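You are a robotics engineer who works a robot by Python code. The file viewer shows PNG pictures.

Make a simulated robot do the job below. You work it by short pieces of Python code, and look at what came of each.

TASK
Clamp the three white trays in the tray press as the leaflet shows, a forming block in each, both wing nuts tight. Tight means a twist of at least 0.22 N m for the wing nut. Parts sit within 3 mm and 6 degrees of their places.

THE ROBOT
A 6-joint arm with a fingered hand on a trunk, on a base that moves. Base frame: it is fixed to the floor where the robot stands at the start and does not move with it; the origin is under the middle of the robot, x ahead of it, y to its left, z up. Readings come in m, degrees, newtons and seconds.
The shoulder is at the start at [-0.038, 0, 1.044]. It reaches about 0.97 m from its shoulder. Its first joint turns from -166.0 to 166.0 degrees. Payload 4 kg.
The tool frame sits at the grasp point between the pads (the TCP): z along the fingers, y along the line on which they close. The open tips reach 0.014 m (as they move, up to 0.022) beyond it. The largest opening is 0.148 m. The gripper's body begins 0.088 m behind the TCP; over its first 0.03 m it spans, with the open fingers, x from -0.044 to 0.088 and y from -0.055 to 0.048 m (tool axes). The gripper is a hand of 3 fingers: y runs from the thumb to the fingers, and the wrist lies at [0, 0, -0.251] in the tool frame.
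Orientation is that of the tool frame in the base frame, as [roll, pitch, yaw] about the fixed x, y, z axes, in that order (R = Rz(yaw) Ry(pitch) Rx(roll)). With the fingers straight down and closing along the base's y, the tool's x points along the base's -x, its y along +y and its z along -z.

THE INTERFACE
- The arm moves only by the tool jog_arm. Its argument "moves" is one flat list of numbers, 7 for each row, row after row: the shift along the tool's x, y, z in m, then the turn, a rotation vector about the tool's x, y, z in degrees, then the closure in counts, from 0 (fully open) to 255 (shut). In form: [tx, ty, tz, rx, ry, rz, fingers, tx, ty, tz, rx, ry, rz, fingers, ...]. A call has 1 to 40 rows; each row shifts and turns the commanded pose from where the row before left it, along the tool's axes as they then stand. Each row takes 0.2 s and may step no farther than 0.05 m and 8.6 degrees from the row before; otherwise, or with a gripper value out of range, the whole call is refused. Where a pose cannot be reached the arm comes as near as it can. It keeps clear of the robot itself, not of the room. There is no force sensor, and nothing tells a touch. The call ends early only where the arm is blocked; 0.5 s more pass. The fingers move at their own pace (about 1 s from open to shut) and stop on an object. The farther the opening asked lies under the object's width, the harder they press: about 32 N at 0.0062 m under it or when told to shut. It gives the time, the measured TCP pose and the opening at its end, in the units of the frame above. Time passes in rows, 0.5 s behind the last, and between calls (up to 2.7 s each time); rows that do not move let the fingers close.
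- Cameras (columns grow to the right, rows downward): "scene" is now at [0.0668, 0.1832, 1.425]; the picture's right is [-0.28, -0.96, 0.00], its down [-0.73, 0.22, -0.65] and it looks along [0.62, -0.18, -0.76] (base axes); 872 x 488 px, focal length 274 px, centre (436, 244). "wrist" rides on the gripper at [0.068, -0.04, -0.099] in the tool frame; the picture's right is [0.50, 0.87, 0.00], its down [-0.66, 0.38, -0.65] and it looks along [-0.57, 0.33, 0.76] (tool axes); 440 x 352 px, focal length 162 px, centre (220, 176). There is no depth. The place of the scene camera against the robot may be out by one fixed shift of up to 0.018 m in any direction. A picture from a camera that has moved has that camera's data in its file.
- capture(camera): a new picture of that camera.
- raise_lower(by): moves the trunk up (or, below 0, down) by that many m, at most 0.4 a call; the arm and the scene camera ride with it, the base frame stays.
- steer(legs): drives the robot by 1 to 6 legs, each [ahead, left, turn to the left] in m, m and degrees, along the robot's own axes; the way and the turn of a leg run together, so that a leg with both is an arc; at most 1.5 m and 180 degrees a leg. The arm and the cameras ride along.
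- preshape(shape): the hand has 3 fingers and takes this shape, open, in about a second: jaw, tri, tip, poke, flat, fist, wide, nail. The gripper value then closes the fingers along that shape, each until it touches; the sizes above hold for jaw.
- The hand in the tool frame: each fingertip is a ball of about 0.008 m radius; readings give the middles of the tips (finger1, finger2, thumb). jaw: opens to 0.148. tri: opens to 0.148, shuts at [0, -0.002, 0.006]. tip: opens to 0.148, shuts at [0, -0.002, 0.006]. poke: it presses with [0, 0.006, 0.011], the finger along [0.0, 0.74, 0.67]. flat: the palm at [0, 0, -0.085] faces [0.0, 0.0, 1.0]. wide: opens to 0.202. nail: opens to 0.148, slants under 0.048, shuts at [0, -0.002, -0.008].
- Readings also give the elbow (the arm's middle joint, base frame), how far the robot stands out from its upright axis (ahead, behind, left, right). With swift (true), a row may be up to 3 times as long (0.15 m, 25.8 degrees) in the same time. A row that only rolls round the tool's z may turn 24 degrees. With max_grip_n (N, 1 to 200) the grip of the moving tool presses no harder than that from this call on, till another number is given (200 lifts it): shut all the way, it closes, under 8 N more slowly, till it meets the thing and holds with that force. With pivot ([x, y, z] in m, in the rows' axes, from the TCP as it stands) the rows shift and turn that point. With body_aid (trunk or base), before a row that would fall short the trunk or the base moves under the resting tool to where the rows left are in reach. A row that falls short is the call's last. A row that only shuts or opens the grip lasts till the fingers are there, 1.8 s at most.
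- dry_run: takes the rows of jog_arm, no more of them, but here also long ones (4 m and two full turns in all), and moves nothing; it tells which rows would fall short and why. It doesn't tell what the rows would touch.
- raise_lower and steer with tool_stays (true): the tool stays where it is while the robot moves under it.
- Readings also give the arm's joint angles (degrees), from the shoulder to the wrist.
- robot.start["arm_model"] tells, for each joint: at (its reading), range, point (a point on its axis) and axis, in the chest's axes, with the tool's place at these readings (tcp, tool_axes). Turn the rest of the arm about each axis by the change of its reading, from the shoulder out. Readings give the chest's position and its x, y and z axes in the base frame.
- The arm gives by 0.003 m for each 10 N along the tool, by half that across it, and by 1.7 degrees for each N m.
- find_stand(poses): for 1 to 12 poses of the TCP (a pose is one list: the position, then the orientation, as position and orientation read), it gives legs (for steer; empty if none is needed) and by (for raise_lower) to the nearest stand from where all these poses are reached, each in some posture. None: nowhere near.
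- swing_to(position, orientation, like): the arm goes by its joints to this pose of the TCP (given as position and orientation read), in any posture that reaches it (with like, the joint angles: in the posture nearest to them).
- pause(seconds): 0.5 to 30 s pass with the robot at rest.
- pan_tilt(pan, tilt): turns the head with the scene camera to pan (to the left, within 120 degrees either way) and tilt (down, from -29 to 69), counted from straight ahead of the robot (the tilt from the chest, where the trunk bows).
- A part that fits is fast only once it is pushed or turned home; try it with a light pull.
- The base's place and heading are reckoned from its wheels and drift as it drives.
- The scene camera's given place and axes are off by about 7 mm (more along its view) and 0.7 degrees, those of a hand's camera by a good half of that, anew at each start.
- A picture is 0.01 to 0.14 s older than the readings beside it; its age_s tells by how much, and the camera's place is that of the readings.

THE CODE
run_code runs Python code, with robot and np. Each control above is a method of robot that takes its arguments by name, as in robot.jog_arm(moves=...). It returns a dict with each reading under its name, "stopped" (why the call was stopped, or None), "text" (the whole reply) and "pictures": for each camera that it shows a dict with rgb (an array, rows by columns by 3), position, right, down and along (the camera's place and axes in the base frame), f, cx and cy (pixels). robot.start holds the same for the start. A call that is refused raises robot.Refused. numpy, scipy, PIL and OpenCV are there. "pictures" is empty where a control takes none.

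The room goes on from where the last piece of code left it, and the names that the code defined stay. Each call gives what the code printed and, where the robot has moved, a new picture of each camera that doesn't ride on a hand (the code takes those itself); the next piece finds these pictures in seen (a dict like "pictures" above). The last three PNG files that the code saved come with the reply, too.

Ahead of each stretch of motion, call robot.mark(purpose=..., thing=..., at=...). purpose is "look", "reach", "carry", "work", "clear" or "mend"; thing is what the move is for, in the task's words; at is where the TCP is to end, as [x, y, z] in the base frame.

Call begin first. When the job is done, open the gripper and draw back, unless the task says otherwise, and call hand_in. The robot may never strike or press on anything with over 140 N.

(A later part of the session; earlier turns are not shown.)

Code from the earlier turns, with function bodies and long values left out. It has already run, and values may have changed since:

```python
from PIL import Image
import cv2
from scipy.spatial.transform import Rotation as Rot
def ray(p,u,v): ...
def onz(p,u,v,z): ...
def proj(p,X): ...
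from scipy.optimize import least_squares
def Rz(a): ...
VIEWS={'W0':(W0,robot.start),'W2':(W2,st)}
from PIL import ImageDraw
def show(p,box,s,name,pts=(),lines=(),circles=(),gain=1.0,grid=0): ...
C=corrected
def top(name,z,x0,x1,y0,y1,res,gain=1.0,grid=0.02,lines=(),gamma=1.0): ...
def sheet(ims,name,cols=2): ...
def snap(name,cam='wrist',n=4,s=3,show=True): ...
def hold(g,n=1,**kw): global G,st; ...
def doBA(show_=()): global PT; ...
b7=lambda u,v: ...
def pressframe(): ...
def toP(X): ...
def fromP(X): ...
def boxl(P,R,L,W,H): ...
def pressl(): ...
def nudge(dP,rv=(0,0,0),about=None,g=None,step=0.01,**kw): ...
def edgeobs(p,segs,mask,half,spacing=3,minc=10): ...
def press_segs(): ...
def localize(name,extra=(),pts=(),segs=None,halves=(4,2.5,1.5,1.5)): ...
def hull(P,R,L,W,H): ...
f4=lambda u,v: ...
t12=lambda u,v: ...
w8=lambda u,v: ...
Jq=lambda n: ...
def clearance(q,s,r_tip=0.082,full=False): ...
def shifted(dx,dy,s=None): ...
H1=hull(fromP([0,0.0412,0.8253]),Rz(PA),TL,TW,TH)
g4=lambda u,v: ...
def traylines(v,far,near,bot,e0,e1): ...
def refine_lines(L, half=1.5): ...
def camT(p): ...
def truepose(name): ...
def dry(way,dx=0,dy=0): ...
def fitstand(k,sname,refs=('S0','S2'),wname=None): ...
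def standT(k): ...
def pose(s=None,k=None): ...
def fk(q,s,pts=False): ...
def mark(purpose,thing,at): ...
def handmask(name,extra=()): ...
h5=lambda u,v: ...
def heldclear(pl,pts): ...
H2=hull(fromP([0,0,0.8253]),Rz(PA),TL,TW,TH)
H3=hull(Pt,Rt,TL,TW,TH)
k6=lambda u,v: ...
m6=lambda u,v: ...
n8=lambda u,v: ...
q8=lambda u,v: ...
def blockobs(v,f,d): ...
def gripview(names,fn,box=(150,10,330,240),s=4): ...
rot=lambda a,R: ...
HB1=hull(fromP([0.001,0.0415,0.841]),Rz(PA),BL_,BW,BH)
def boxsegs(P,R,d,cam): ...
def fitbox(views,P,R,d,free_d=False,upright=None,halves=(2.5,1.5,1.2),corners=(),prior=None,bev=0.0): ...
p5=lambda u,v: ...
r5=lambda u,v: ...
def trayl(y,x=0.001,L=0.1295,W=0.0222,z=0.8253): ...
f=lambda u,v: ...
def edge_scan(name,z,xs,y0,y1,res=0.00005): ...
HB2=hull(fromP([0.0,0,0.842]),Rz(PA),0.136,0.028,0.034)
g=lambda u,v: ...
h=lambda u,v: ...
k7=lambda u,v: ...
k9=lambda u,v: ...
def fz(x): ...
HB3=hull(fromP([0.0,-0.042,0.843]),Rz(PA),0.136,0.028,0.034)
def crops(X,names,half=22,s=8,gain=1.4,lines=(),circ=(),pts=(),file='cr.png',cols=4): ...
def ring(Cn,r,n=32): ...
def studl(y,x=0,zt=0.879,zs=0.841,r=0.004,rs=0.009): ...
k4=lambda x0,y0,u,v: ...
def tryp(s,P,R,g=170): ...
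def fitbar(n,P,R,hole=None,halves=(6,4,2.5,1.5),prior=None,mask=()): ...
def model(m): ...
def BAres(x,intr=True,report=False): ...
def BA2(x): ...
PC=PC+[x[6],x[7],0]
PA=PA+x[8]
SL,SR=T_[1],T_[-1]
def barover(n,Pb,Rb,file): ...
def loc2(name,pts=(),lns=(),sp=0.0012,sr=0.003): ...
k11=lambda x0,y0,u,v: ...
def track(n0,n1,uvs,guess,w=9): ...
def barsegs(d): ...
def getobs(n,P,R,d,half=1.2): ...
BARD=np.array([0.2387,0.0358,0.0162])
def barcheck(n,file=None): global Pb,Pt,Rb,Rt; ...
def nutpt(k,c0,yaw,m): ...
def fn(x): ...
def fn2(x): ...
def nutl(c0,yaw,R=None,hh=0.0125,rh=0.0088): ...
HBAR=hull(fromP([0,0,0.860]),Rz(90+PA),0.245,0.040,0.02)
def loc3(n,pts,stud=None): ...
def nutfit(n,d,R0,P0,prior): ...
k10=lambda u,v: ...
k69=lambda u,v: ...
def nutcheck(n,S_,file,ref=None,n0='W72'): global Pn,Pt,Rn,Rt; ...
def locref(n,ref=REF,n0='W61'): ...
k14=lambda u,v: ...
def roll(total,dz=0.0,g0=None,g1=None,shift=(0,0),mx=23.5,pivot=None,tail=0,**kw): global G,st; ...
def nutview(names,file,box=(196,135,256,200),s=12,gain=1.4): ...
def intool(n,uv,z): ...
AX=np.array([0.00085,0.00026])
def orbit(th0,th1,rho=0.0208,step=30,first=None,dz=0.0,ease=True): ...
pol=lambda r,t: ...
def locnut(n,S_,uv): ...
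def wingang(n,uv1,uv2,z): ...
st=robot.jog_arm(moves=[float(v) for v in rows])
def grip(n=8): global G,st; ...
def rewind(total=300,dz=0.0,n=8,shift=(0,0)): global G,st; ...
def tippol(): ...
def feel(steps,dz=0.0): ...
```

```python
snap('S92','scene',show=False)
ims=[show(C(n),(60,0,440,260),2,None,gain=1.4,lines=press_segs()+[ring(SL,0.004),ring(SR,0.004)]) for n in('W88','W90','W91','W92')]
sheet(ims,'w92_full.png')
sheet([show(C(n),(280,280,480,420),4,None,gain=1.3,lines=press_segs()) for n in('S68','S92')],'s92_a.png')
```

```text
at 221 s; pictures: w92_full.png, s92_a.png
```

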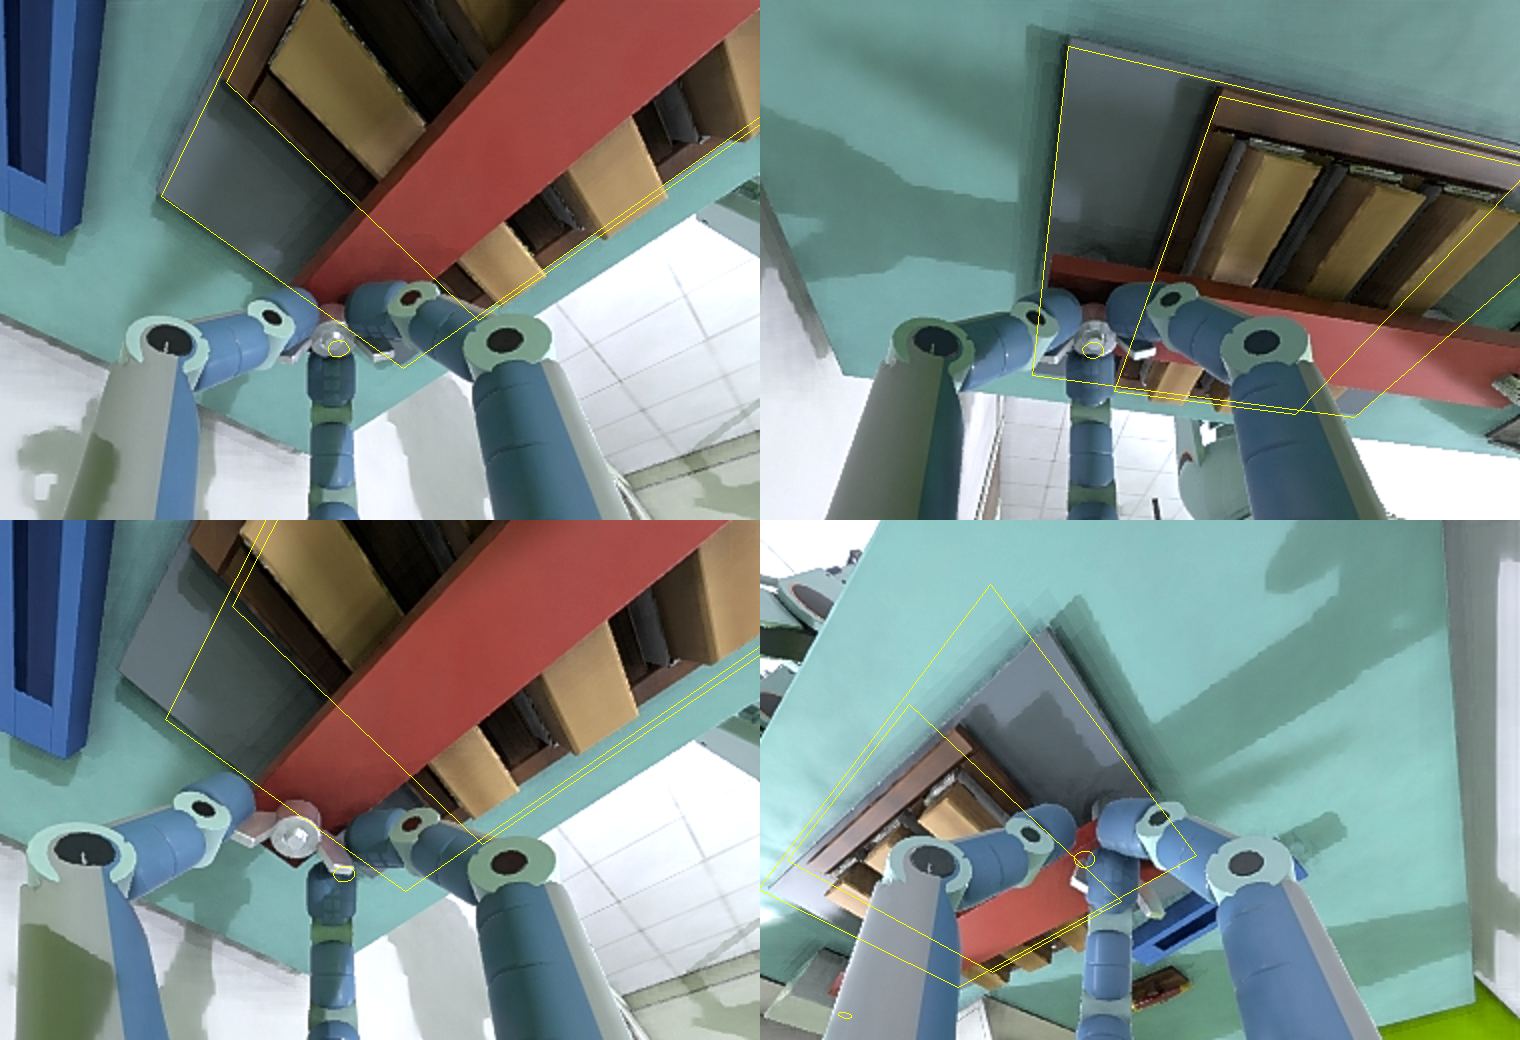

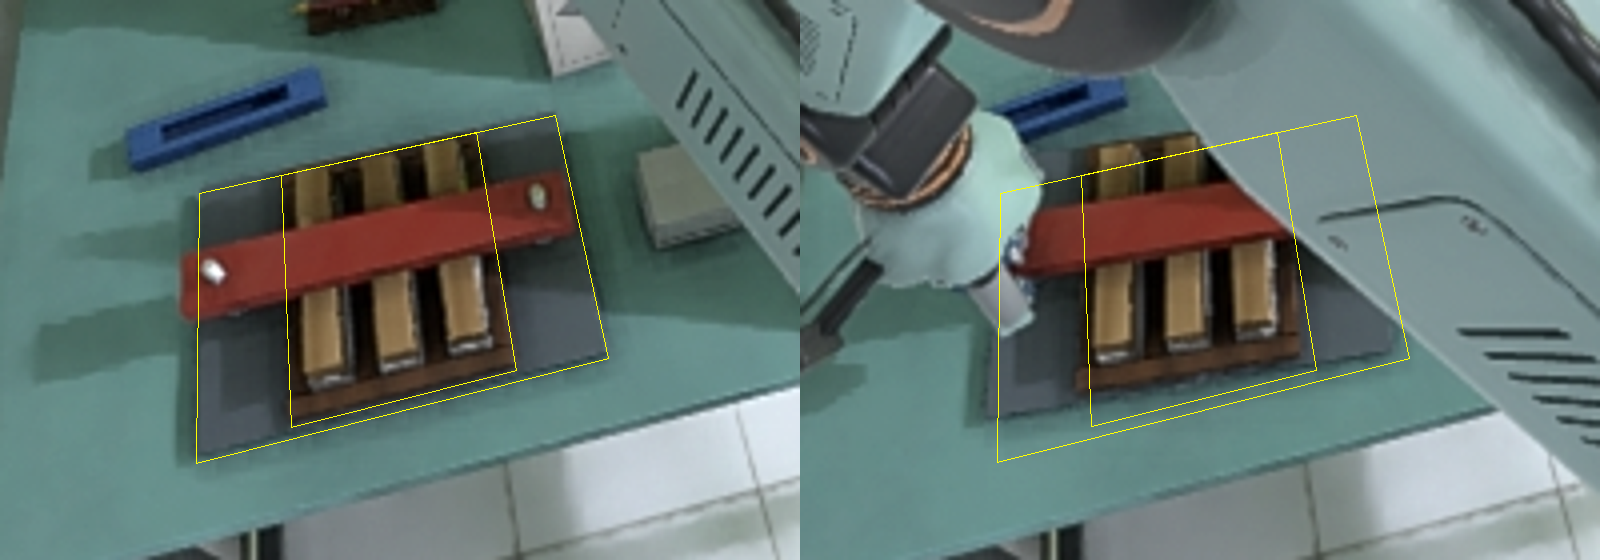

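```python
P,R=pose()
mark('mend','first wing nut',[P[0],P[1],0.905])
st=robot.jog_arm(moves=[0,0,-0.007,0,0,0,238, 0,0,-0.008,0,0,0,225, 0,0,-0.010,0,0,0,190, 0,0,-0.006,0,0,0,165]);G=165;print(pose()[0],st['fingertips'])
snap('W93');snap('S93','scene',show=False)
```

```text
[0.519  0.3997 0.9057] [[0.0293, 0.0168, 0.0063], [-0.0366, 0.0197, 0.0053], [0.0, -0.0342, 0.0061]]
at 222 s; pictures: scene, W93.png
```

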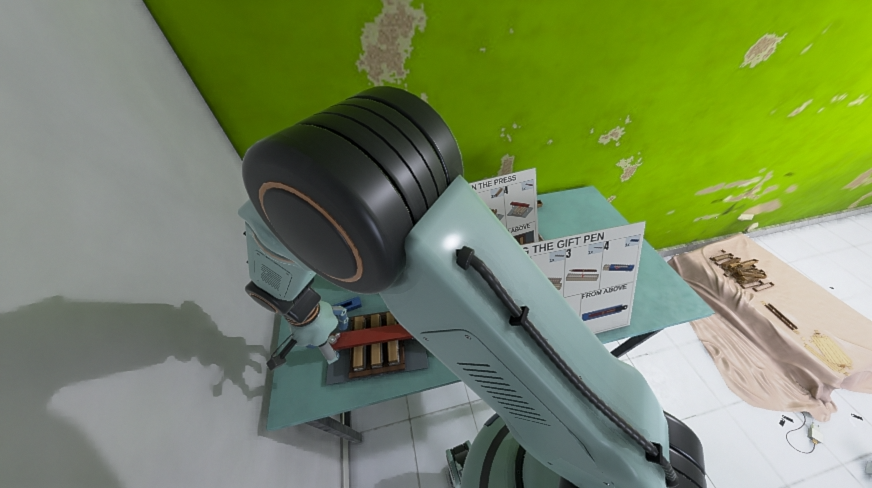

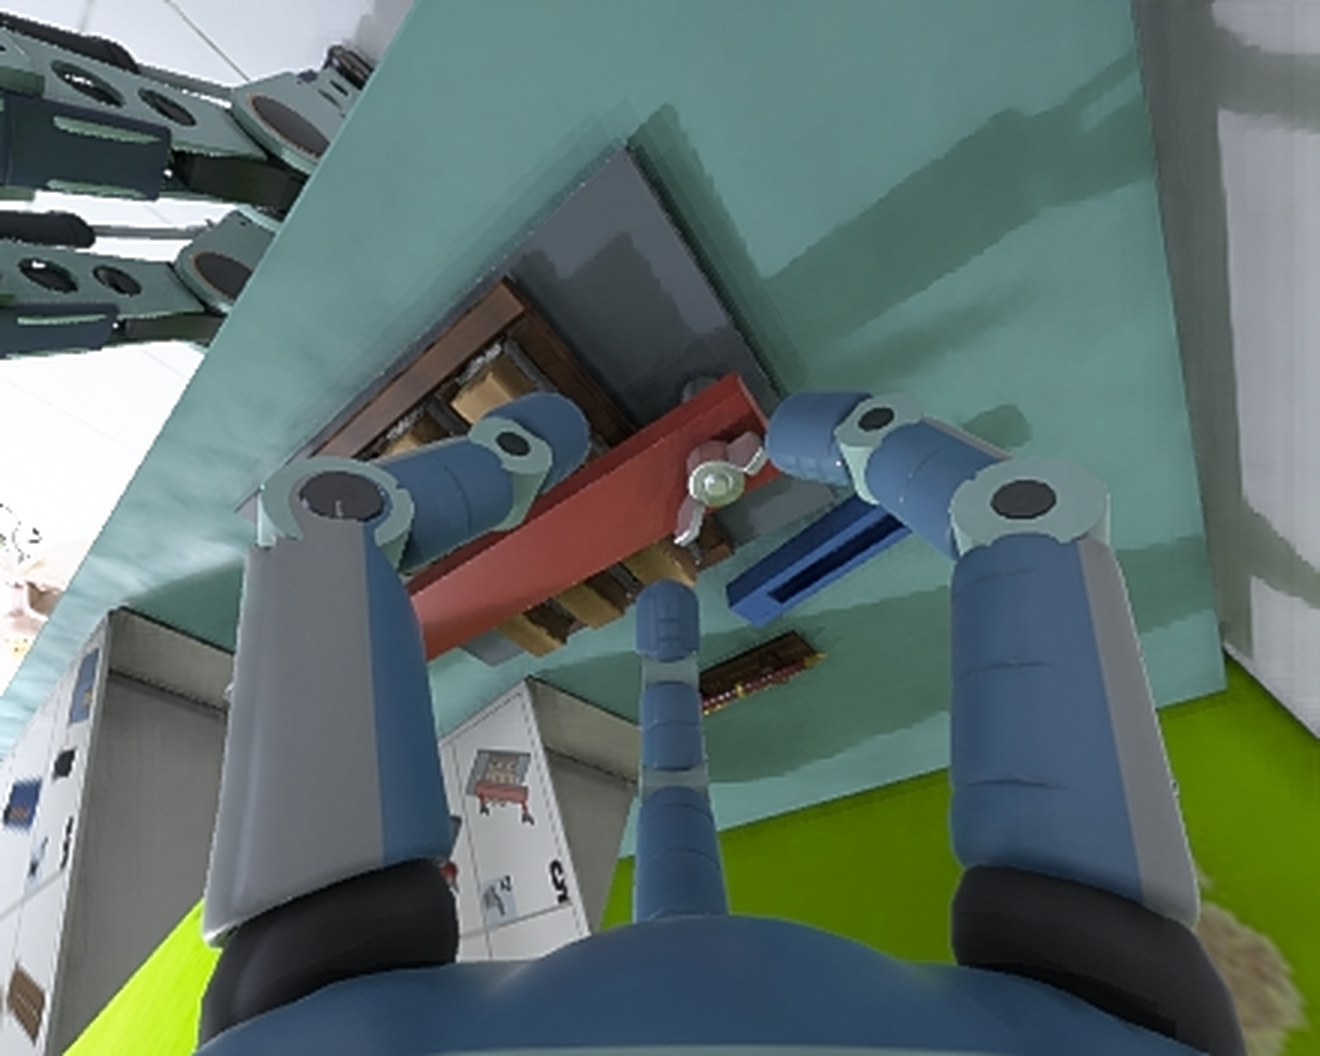

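```python
PC0,PA0=PC.copy(),PA
LOCAL={k:toP(v) for k,v in PT.items() if k[:5] in('plate','frame')};LOCAL['SL']=toP(SL);LOCAL['SR']=toP(SR)
def setpress(x,y,a):
    global PC,PA,SL,SR,H1,H2,H3,HB1,HB2,HB3,HBAR
    PC=np.array([x,y,0.]);PA=a
    for k,v in LOCAL.items():
        if k[0]!='S':PT[k]=fromP(v)
    SL,SR=fromP(LOCAL['SL']),fromP(LOCAL['SR'])
    H1,H2,H3=[hull(fromP([0,y_,0.826]),Rz(PA),0.138,0.027,0.017) for y_ in(0.042,0,-0.042)]
    HB1,HB2,HB3=[hull(fromP([0,y_,0.843]),Rz(PA),0.136,0.026,0.034) for y_ in(0.042,0,-0.042)]
    HBAR=hull(fromP([0,0,0.860]),Rz(90+PA),0.246,0.040,0.02)
def fitpress(obs):
    def f(x):
        setpress(*x);return np.concatenate([proj(C(n),fromP(LOCAL[k]))-uv for n,k,uv in obs])
    s=least_squares(f,[PC[0],PC[1],PA],x_scale=[.001,.001,1]);f(s.x);print('press',s.x,'moved',(PC-PC0)*1000,PA-PA0,'res',s.fun.round(1))
fitpress([('W93','plateFL',g(627,147)),('W93','frameFL',g(505,278)),('W93','frameBL',g(733,551)),('W93','plateFR',g(236,511)),('W93','plateBR',g(492,667)),('W93','SL',g(717,486))])
t=locnut('W93',SL,g(717,486))
sheet([top(n,0.8206,0.56,0.72,0.30,0.50,0.00025,1.5,0.02,lines=press_segs()) for n in('W67','W93')]+[show(C('W93'),(210,130,270,190),12,None,gain=1.4,grid=10),show(C('W93'),(70,30,330,240),3,None,gain=1.4,lines=press_segs()+boxl(fromP([0,0,0.8582]),Rz(90+PA),*BARD))],'w93_a.png')
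print(PT['blueR'],proj(C('W93'),PT['blueR'])*3)
```

```text
press [ 0.5281  0.303  -7.1853] moved [14.4855  1.8373  0.    ] -4.493695876633073 res [-0.1 -1.5 -1.2  0.6  1.1  1.8 -1.   0.2  0.1  0.6  1.1  1.3]
W93 corr mm [0.1 0.4 1.4] deg [ 0.01  0.02 -0.06] n [51  4  1 25 26  0  0  8] med 0.25 sd [0.52 0.45 0.59]
stud in tool [-4.0667 18.4    30.7223] off axis [-4.9167 18.14  ]
[0.6646 0.3593 0.8206] [786.2996 604.4714]
at 222 s; pictures: w93_a.png
```

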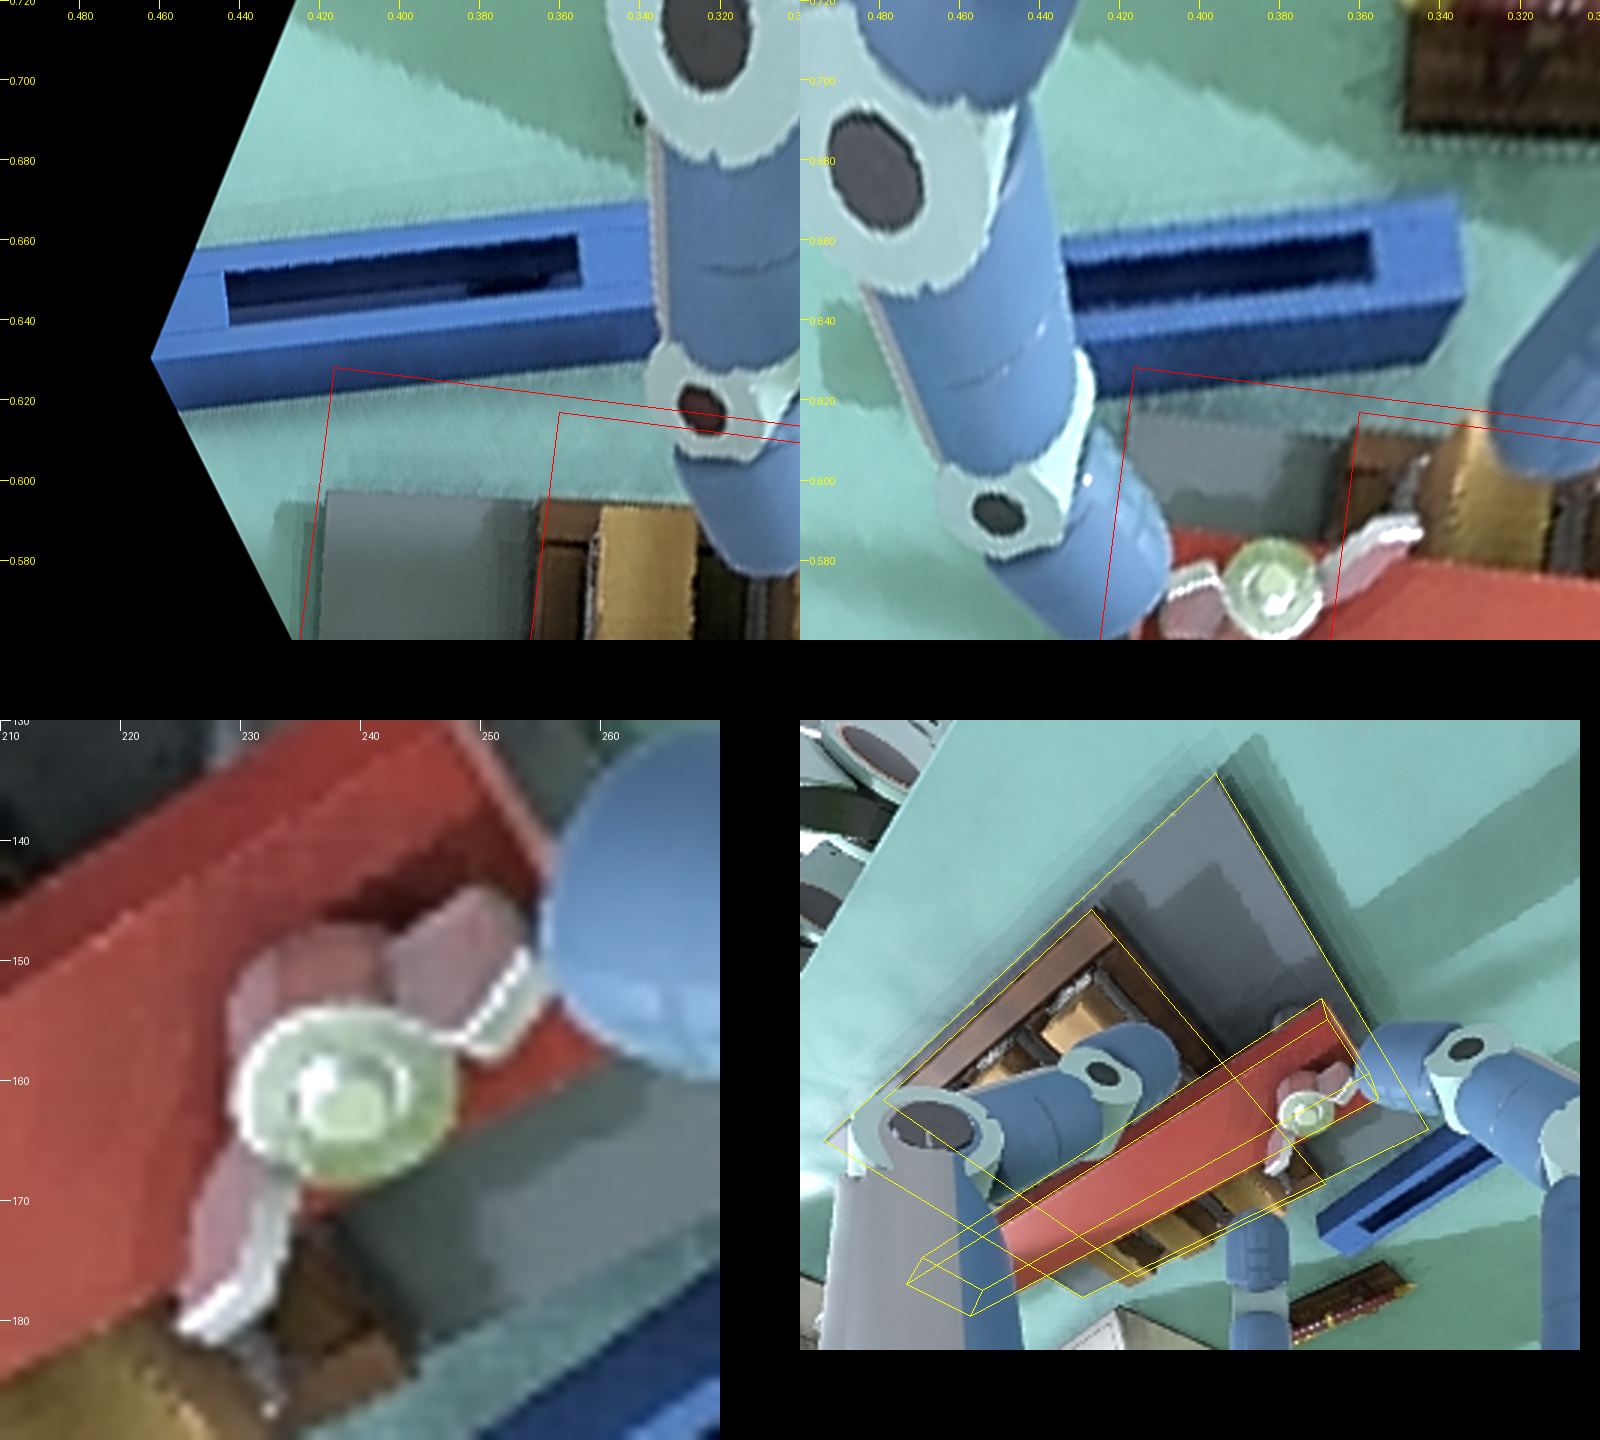

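```python
p=C('W93');print('px per mm',proj(p,SL+[0,0,0.001])-proj(p,SL))
t=intool('W93',(239.2,162.4),t[2]);wa=wingang('W93',(254.5,150.5),(226.3,181.3),t[2]-0.005);print(t,wa,st['joint angles'])
Pt,Rt=truepose('W93')
cands=[wa[0]+60*k for k in range(-6,1)];print([(round(a),round(st['joint angles'][6]+a)) for a in cands])
tot=wa[0]-180
sh=(Rt@np.r_[t[:2]-AX,0])[:2]
P,R=pose();print('shift',sh)
mark('work','first wing nut',[SL[0],SL[1],0.876])
roll(tot*0.6,0.008,168,168,shift=sh)
snap('W94',show=False);nutview(['W94'],'w94_a.png',box=(192,125,260,195))
```

```text
px per mm [0.0985 0.6198]
[-0.0044  0.0188  0.0307] (np.float64(3.2644609879702404), np.float64(0.043257716925493586)) [-45.6, 39.1, 0.0, 104.1, -4.9, 33.7, 32.2]
[(-357, -325), (-297, -265), (-237, -205), (-177, -145), (-117, -85), (-57, -25), (3, 35)]
shift [0.0193 0.0007]
Traceback (most recent call last):
  File "code160", line 9, in <module>
    roll(tot*0.6,0.008,168,168,shift=sh)
    ~~~~^^^^^^^^^^^^^^^^^^^^^^^^^^^^^^^^
  File "code144", line 12, in roll
    st=robot.jog_arm(moves=[float(v) for v in rows],**kw);G=int(g1)
Refused: row 1 steps farther than a row can; nothing moved
at 222 s; pictures: scene
```

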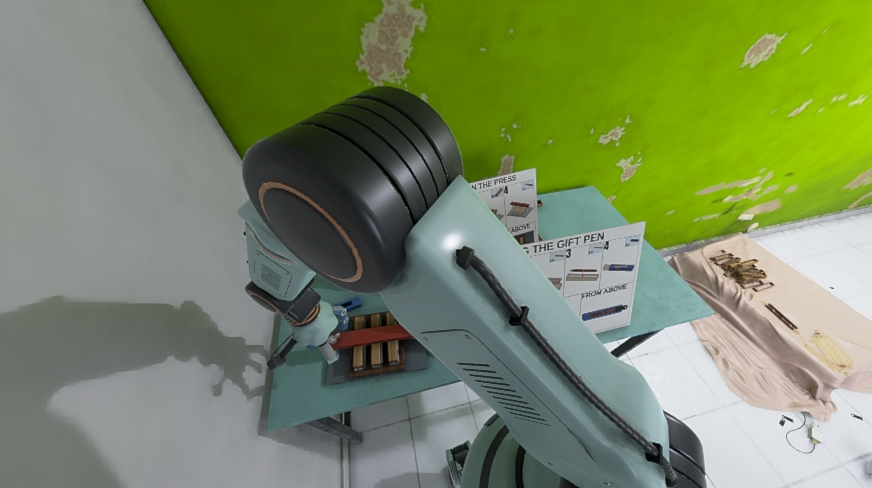

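```python
def moverows(parts,g,R=None):
    """parts: (shift in base xyz, roll about the tool's z)"""
    R=pose()[1] if R is None else R;rows=[]
    for d,a in parts:
        t_=R.T@np.array(d,float);rows+=[t_[0],t_[1],t_[2],0,0,a,g];R=R@Rz(a)
    return [float(v) for v in rows]
rest=tot+34;k=7;w=np.ones(k);w[-1]=0.5;w/=w.sum()
parts=[((sh[0]*.6,sh[1]*.6,-0.002),-8.5),((sh[0]*.4,sh[1]*.4,-0.005),-8.5),((0,0,-0.009),-8.5),((0,0,-0.008),-8.5)]+[((0,0,0),rest*x) for x in w]
st=robot.jog_arm(moves=moverows(parts,160));G=160;print(pose()[0],st['orientation'],st['fingertips'],st['joint angles'])
snap('W94',show=False)
sheet([show(C('W94'),(192,130,260,200),11,None,gain=1.4,grid=10),show(C('W94'),(100,0,440,250),3,None,gain=1.4,lines=press_segs()+[ring(SL,0.003)])],'w94_a.png')
```

```text
[0.539  0.4008 0.8816] [-179.9, 0.3, -75.4] [[0.0303, 0.0177, 0.0062], [-0.0301, 0.0182, 0.006], [-0.0002, -0.0348, 0.0064]] [-43.9, 43.4, 0.0, 100.3, -4.6, 33.4, -146.7]
at 225 s; pictures: scene
```

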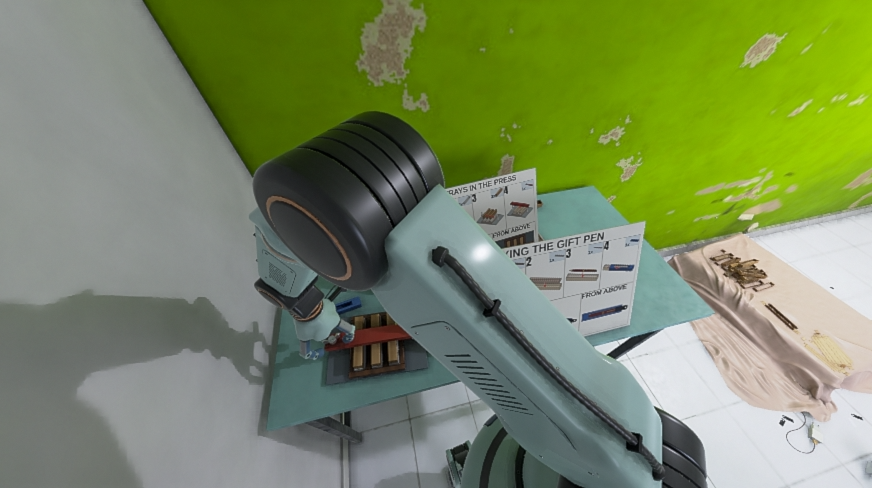

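```python
sheet([show(C('W94'),(192,130,260,200),11,None,gain=1.4,grid=10),show(C('W94'),(100,0,440,250),3,None,gain=1.4,lines=press_segs()+[ring(SL,0.003)])],'w94_b.png')
```

```text
at 225 s; pictures: none, as the robot has not moved
```

```python
import os,glob
print(os.getcwd(),len(glob.glob('*.png')),[(f_,os.path.getsize(f_)) for f_ in glob.glob('w94*')])
show(C('W94'),(192,130,260,200),11,'w94_c.png',gain=1.4,grid=10)
```

```text
/workdir/runs/start0 145 [('w94_a.png', 880051), ('w94_b.png', 880051)]
at 225 s; pictures: w94_c.png
```

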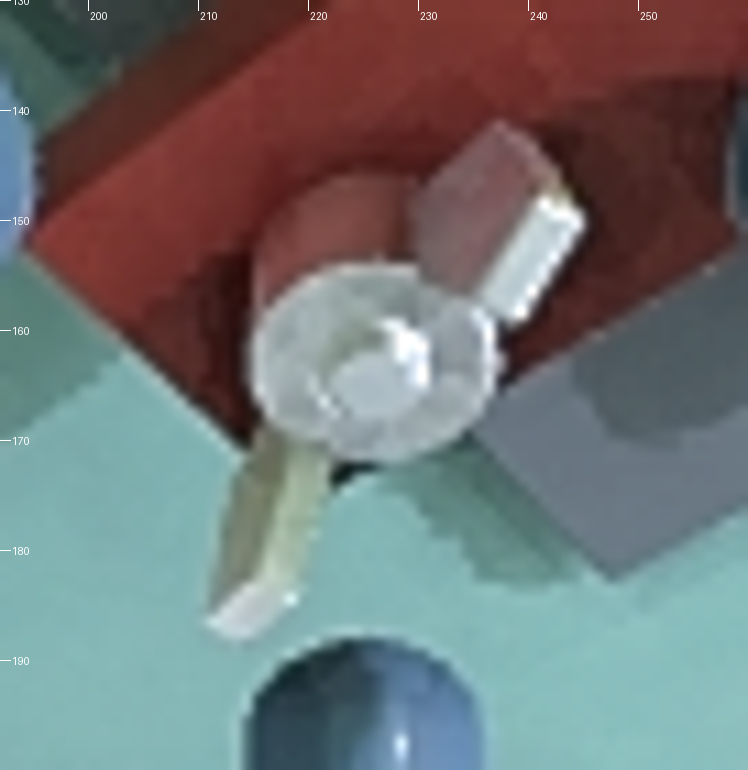

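```python
t=locnut('W94',SL,(225.8,165.0));print(wingang('W94',(243,148.8),(212.5,187.3),t[2]-0.006))
def seat(t,zt=0.0014,n=8,dth=0):
    """centre on the stud, sink to TCP = stud top + zt, and close"""
    global st,G
    d=t[:2]-AX;dz=t[2]-zt
    st=robot.jog_arm(moves=[float(v) for v in [d[0],d[1],dz*0.6,0,0,dth,175, 0,0,dz*0.4,0,0,0,190]+[0,0,0,0,0,0,238]*2],max_grip_n=n);G=238
    print('grip',st['clock'],pose()[0],st['fingertips'],st['joint angles'][6]);return tipsok()
def tipsok():
    a,r=tippol();ok=r.max()<19 and r.min()>12.5 and np.abs(a-[30,150,270]).max()<14;print('tips',a.round(0),r.round(1),'ok' if ok else 'NOT CENTRED');return ok
if seat(t):
    print(feel([300],0.0003))
snap('W95',show=False);nutview(['W95'],'w95_a.png',box=(192,135,260,200),s=11)
```

```text
W94 corr mm [1.1 0.2 0.9] deg [ 0.01 -0.08 -0.08] n [ 4  0 27 20  6  0  7 26] med 0.15 sd [0.44 0.43 0.39]
stud in tool [ 1.1256 -0.0122  7.8106] off axis [ 0.2756 -0.2722]
(np.float64(1.0288226860094067), np.float64(0.043454758324056986))
grip 227.6 [0.5394 0.4011 0.8746] [[0.0113, 0.0072, 0.0049], [-0.0115, 0.0086, 0.0042], [0.001, -0.0147, 0.0048]] -146.4
tips [ 33. 143. 274.] [13.4 14.4 14.7] ok
t 230.8 None [0.5406 0.4001 0.8736] [-179.6, 0.3, -15.5] tips [[0.0113, 0.0072, 0.0049], [-0.0124, 0.0084, 0.005], [0.0001, -0.0153, 0.003]] J7 153.3
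   done 300 lag [ 0. -3.  4.] dr [0.  0.6 0.6]
(300, False)
at 231 s; pictures: scene, w95_a.png
```

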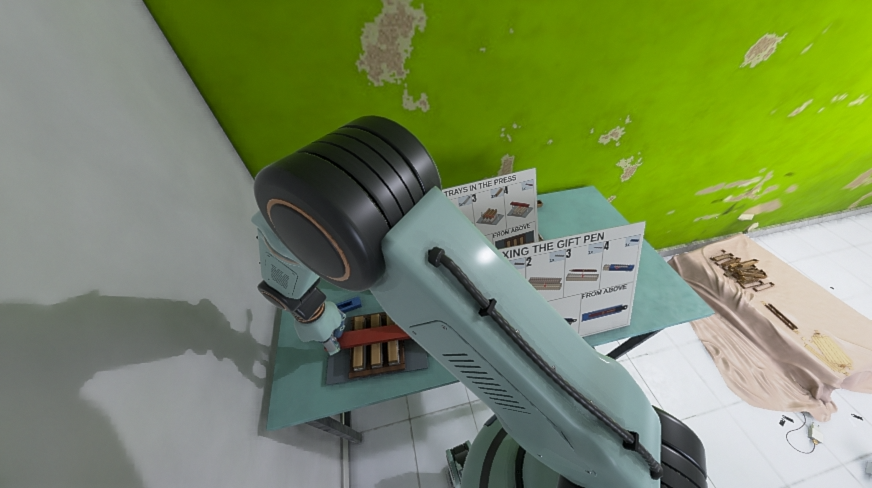

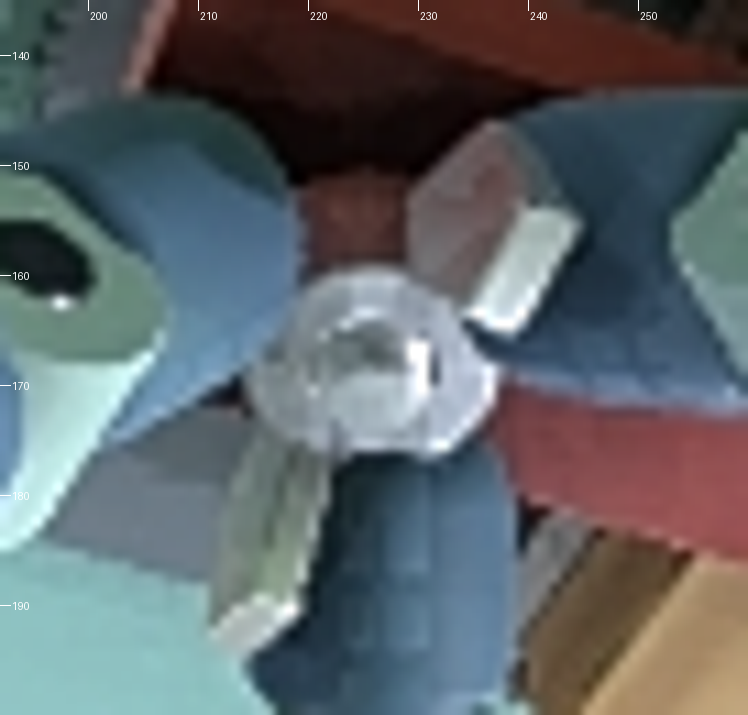

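```python
def windback(total=300,up=0.005):
    global st,G
    rest=total-8;k=int(np.ceil(rest/23.5+0.5));w=np.ones(k);w[-1]=0.5;w/=w.sum()
    rows=[0,0,0,0,0,0,163, 0,0,-up,0,0,-8,163]
    for x in w:rows+=[0,0,0,0,0,-rest*x,163]
    st=robot.jog_arm(moves=[float(v) for v in rows]);G=163
    print('t',st['clock'],st['stopped'],pose()[0],'J7',st['joint angles'][6])
windback(300)
snap('W96',show=False)
show(C('W96'),(192,130,260,200),11,'w96_a.png',gain=1.4,grid=10)
```

```text
t 235.0 None [0.5401 0.4016 0.8789] J7 -146.4
at 235 s; pictures: scene, w96_a.png
```

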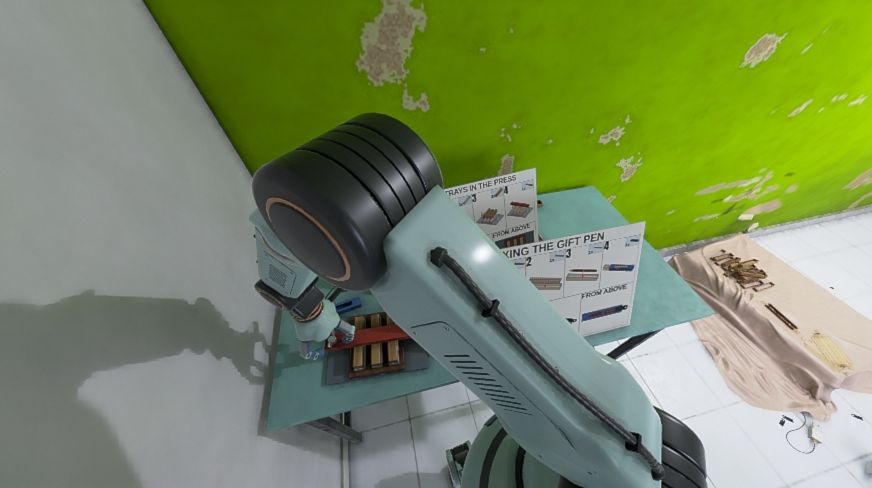

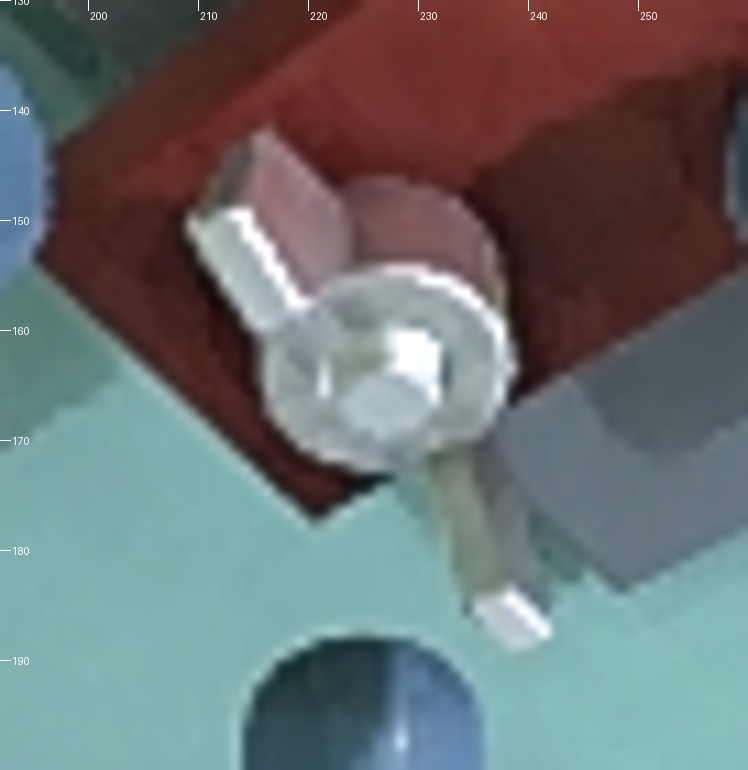

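```python
t=locnut('W96',SL,(227.0,166.6));wa=wingang('W96',(211.5,149.5),(240.8,188.5),t[2]-0.005);print(wa)
if seat(t,0.0014,dth=np.clip(wa[0]-120,-8,8)):
    print(feel([190,55,55],0.0))
snap('W97',show=False);nutview(['W97'],'w97_a.png',box=(192,135,260,200),s=11)
```

```text
W96 corr mm [0.6 0.  0.7] deg [-0.03  0.01 -0.09] n [ 1  0 21 21  4  0  8 27] med 0.2 sd [0.43 0.42 0.42]
stud in tool [1.56   0.7648 5.7439] off axis [0.71   0.5048]
(np.float64(118.7569354447109), np.float64(0.04426925437323441))
grip 236.8 [0.5407 0.4    0.875 ] [[0.0137, 0.0083, 0.0057], [-0.0142, 0.0073, 0.0044], [0.0001, -0.0152, 0.0052]] -147.4
tips [ 31. 153. 270.] [16.  16.  15.2] ok
t 239.0 None [0.5393 0.3995 0.875 ] [179.8, -0.1, 96.0] tips [[0.0137, 0.0083, 0.0057], [-0.0125, 0.006, 0.0036], [0.0002, -0.0144, 0.0041]] J7 42.9
   done 190 lag [ 0. -2. -0.] dr [ 0.  -2.1 -0.8]
t 240.2 None [0.54   0.3991 0.8753] [-179.7, 0.0, 40.8] tips [[0.0138, 0.0062, 0.0053], [-0.0105, 0.0073, 0.0041], [0.0002, -0.0144, 0.0041]] J7 97.0
   done 245 lag [ 7.  8. -0.] dr [-0.9 -3.2 -0.8]
t 241.5 None [0.5362 0.4027 0.8749] [-180.0, 0.1, -13.8] tips [[0.0175, 0.0071, 0.0059], [-0.0084, 0.0056, 0.0023], [0.0002, -0.0144, 0.0041]] J7 152.3
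   done 300 lag [ 9.  6. -0.] dr [ 2.9 -5.9 -0.8]
RESISTS
(300, True)
at 241 s; pictures: scene, w97_a.png
```

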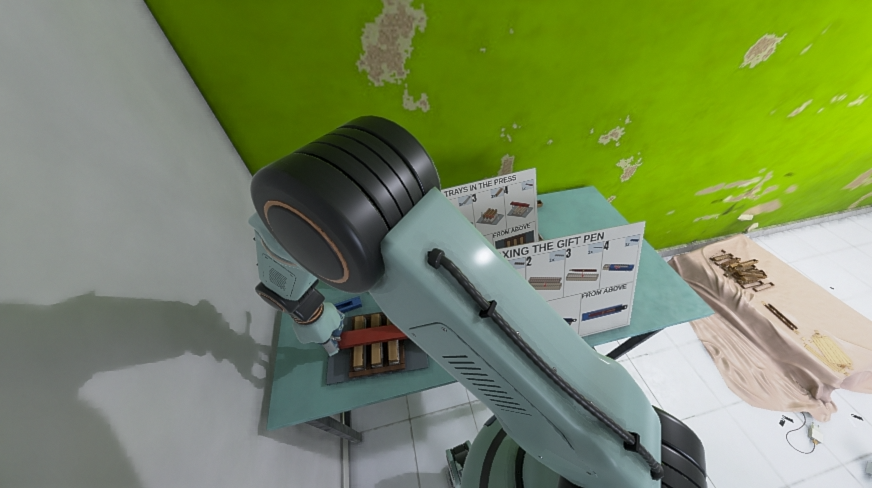

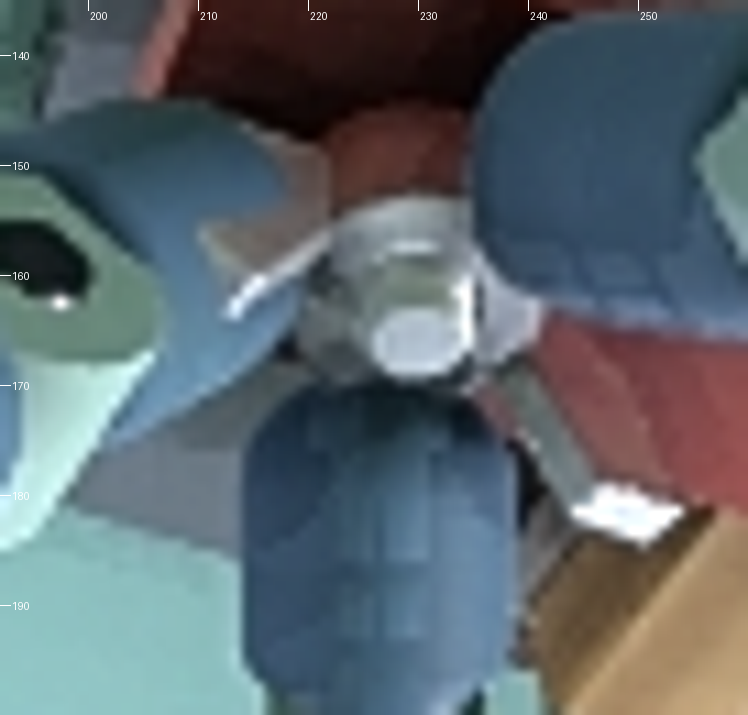

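```python
hold(160,1)
snap('W98',show=False)
def camdelta(n0,n1,regions):
    """tracks features in the given boxes from n0 to n1"""
    a=cv2.cvtColor(VIEWS[n0][0]['rgb'],cv2.COLOR_RGB2GRAY);b=cv2.cvtColor(VIEWS[n1][0]['rgb'],cv2.COLOR_RGB2GRAY)
    m=((~handmask(n0).astype(bool))&(~handmask(n1).astype(bool))).astype(np.uint8)*255;m=cv2.erode(m,np.ones((9,9),np.uint8))
    p0=cv2.goodFeaturesToTrack(a,300,0.01,5,mask=m);p1,ok,_=cv2.calcOpticalFlowPyrLK(a,b,p0,None,winSize=(11,11),maxLevel=2);pb,ok2,_=cv2.calcOpticalFlowPyrLK(b,a,p1,None,winSize=(11,11),maxLevel=2)
    k=(ok.ravel()>0)&(np.linalg.norm(pb-p0,axis=2).ravel()<0.15);return p0.reshape(-1,2)[k]+0.5,p1.reshape(-1,2)[k]+0.5
u0,u1=camdelta('W97','W98',None)
im=Image.fromarray(VIEWS['W97'][0]['rgb']).resize((1320,1056),Image.BICUBIC);dr=ImageDraw.Draw(im)
for a,b in zip(u0,u1):dr.line([*(a*3),*((a+(b-a)*5)*3)],fill='yellow',width=2);dr.ellipse([*(a*3-2),*(a*3+2)],fill='red')
im.save('flow98.png');nutview(['W97','W98'],'w98_a.png',box=(192,135,260,200),s=11)
```

```text
t 242.7 stopped None pos [0.5398, 0.3939, 0.8761] [-179.9, 0.0, -14.1] open 0.055 tips [[0.0303, 0.0177, 0.0054], [-0.0299, 0.0184, 0.0057], [-0.0006, -0.0363, 0.0069]]
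at 243 s; pictures: scene, flow98.png, w98_a.png
```

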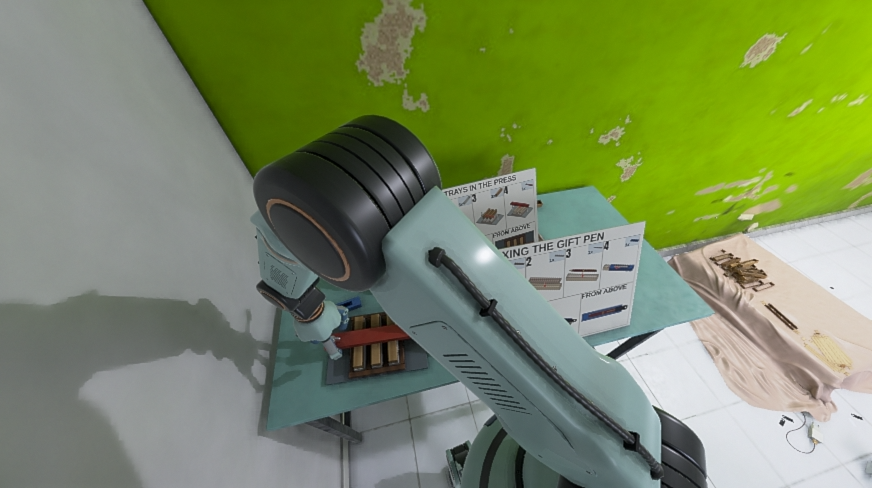

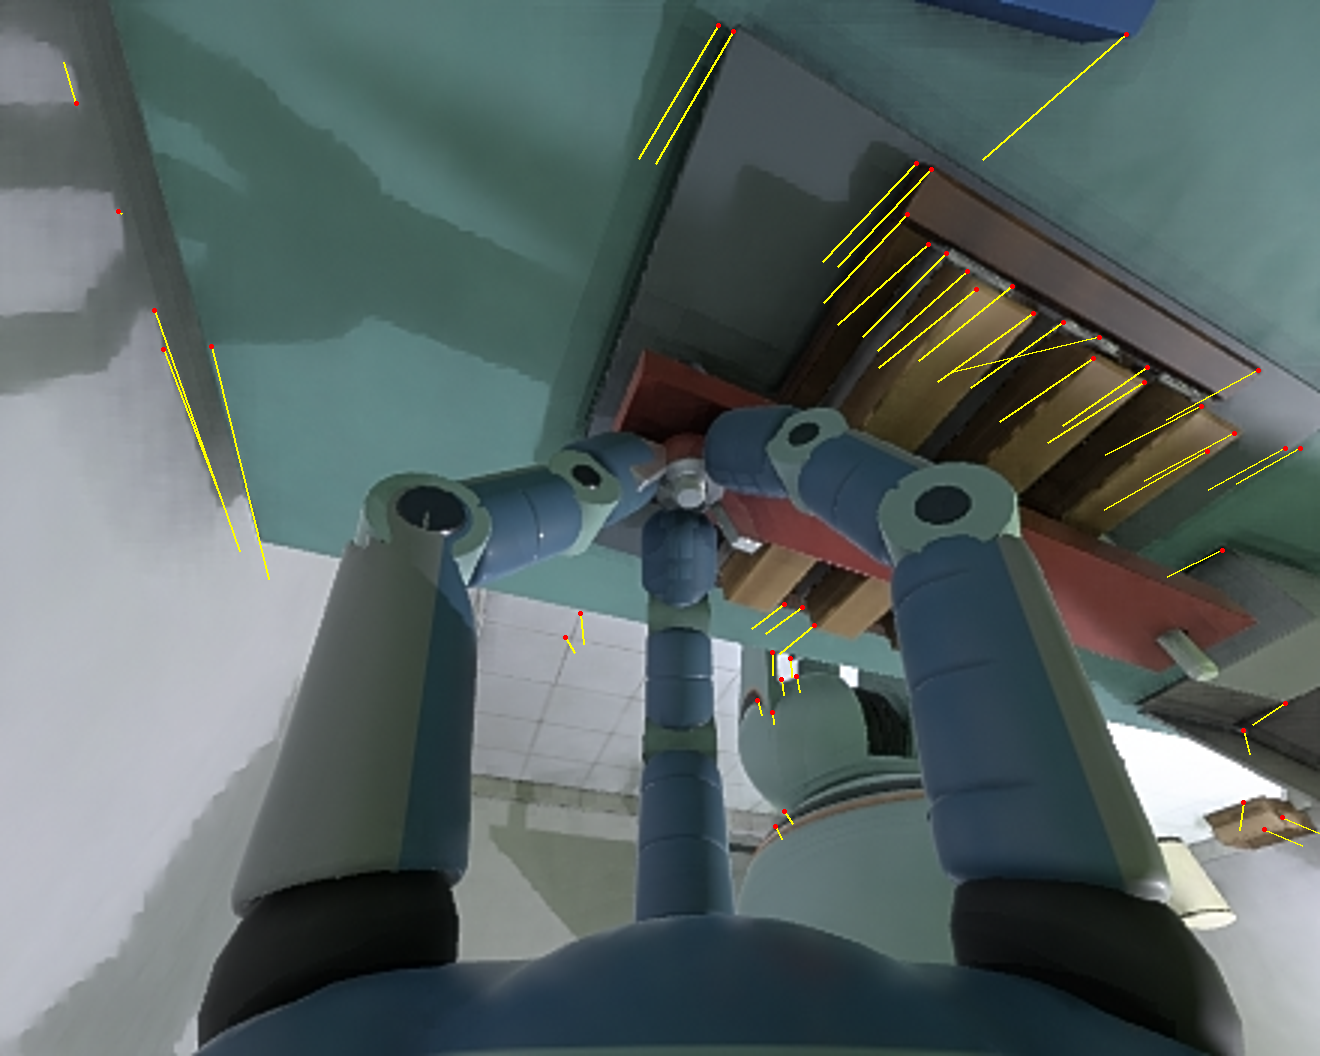

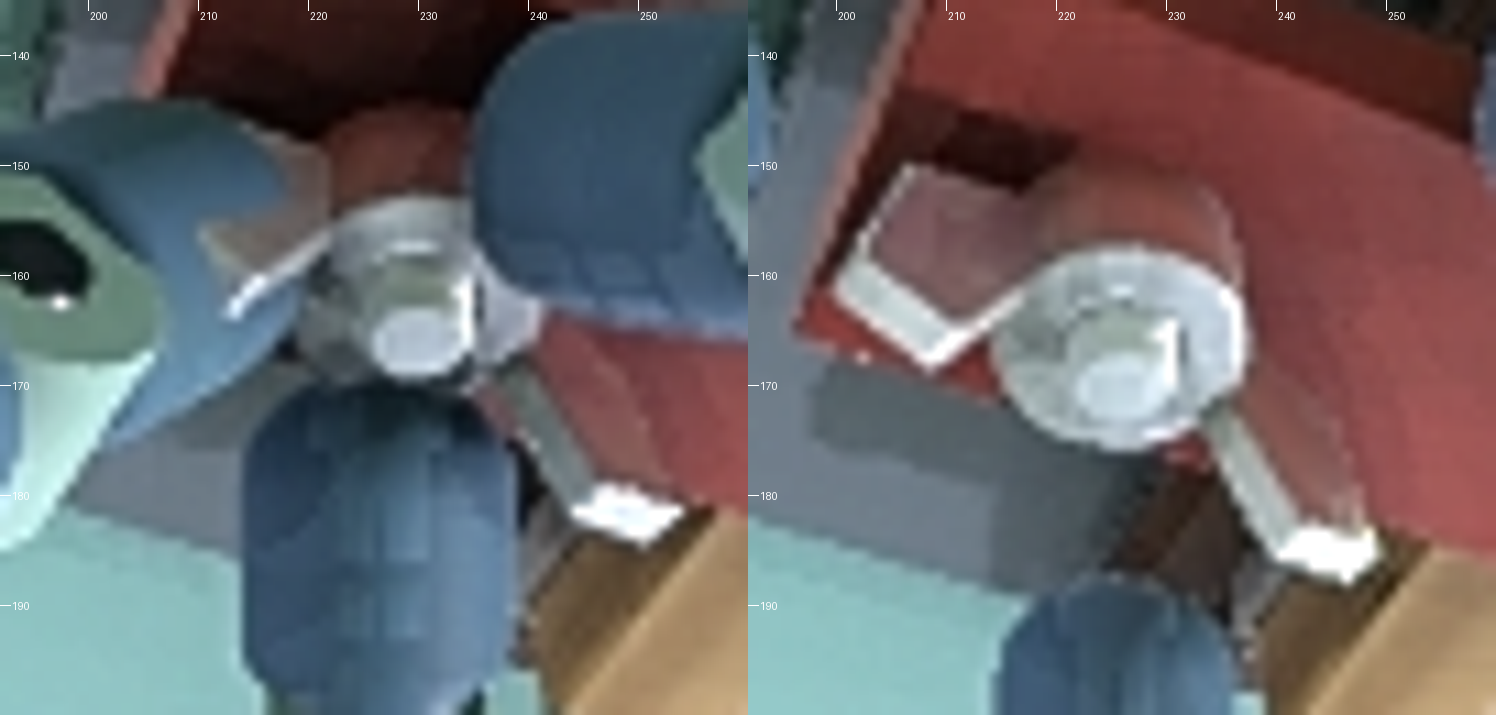

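```python
def springback(n0,n1,stud_uv):
    t=locnut(n1,SL if stud_uv[0]=='L' else SR,stud_uv[1])
    u1,u0=camdelta(n1,n0,None);p=C(n1);X=[];U=[];kind=[]
    for a,b in zip(u1,u0):
        o,d=ray(p,*a)
        if d[2]>-0.15:continue
        x=onz(p,*a,0.8253);l=toP(x)
        if abs(l[0])<0.09 and abs(l[1])<0.13 and np.linalg.norm(x-SL)>0.06 and np.linalg.norm(x-SR)>0.06:
            x2=onz(p,*a,0.842);l2=toP(x2);col=p['rgb'][int(a[1])-1:int(a[1])+2,int(a[0])-1:int(a[0])+2].reshape(-1,3).max(0)
            if abs(l[0])>0.075:x=onz(p,*a,0.8174 if abs(l[1])<0.072 else 0.8088)
            elif abs(l2[0])<0.064:x=onz(p,*a,0.835)
            X.append(x);U.append(b);kind.append(0)
        else:
            x=onz(p,*a,0.7986)
            if x[0]<0.375+0.048*(x[1]+0.03):
                xf=onz(p,*a,0.0);xb=onz(p,*a,0.55)
                X.append(xb if np.linalg.norm(xb[:2]-[0.15,0.04])<0.3 else xf);U.append(b);kind.append(1)
    X=np.array(X);U=np.array(U);Pt,Rt=truepose(n1)
    def f(x):
        Q=Rot.from_rotvec(x[3:]).as_matrix();return (proj(p,(X-Pt-x[:3])@Q+Pt)-U).ravel()
    s=least_squares(f,np.zeros(6),loss='soft_l1',f_scale=0.2,x_scale=[.001]*3+[.003]*3);sd=np.sqrt(np.diag(np.linalg.inv(s.jac.T@s.jac)))*0.25
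    dT=Rt.T@s.x[:3];rT=np.degrees(Rt.T@s.x[3:])
    print('points',np.bincount(kind),'med',np.median(np.abs(s.fun)).round(2),'loaded minus free: tool mm',(dT*1000).round(2),'deg',rT.round(2),'sd',(sd[:3]*1000).round(2),np.degrees(sd[3:]).round(2))
    F=-(-dT[:2]/0.00015);  # force of the nut on the hand
    arm=(t[:2]-AX)-dT[:2];M=rT[2]/1.7
    print('force on hand N',F.round(1),'twist about wrist axis N m',round(-M,2),'stud from loaded axis mm',(arm*1000).round(1),'twist about the stud',round(-(M-(arm[0]*F[1]-arm[1]*F[0])),2))
springback('W97','W98',('L',(225.8,170.2)))
print(wingang('W98',(201.5,159.5),(248.5,185),0.002-0.004))
```

```text
W98 corr mm [ 0.3  0.5 -0.1] deg [ 0.04 -0.04 -0.14] n [ 1 18 56 32  0  0 39 15] med 0.21 sd [0.43 0.3  0.42]
stud in tool [ 1.1529 -0.2132  1.0829] off axis [ 0.3029 -0.4732]
points [26 15] med 0.17 loaded minus free: tool mm [-5.15 -0.44  0.38] deg [-0.22 -0.16 -0.3 ] sd [0.07 0.11 0.17] [0.03 0.04 0.02]
force on hand N [-34.3  -2.9] twist about wrist axis N m 0.18 stud from loaded axis mm [ 5.5 -0. ] twist about the stud 0.16
(np.float64(94.98261657602535), np.float64(0.04324720770263238))
at 243 s; pictures: none, as the robot has not moved
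```

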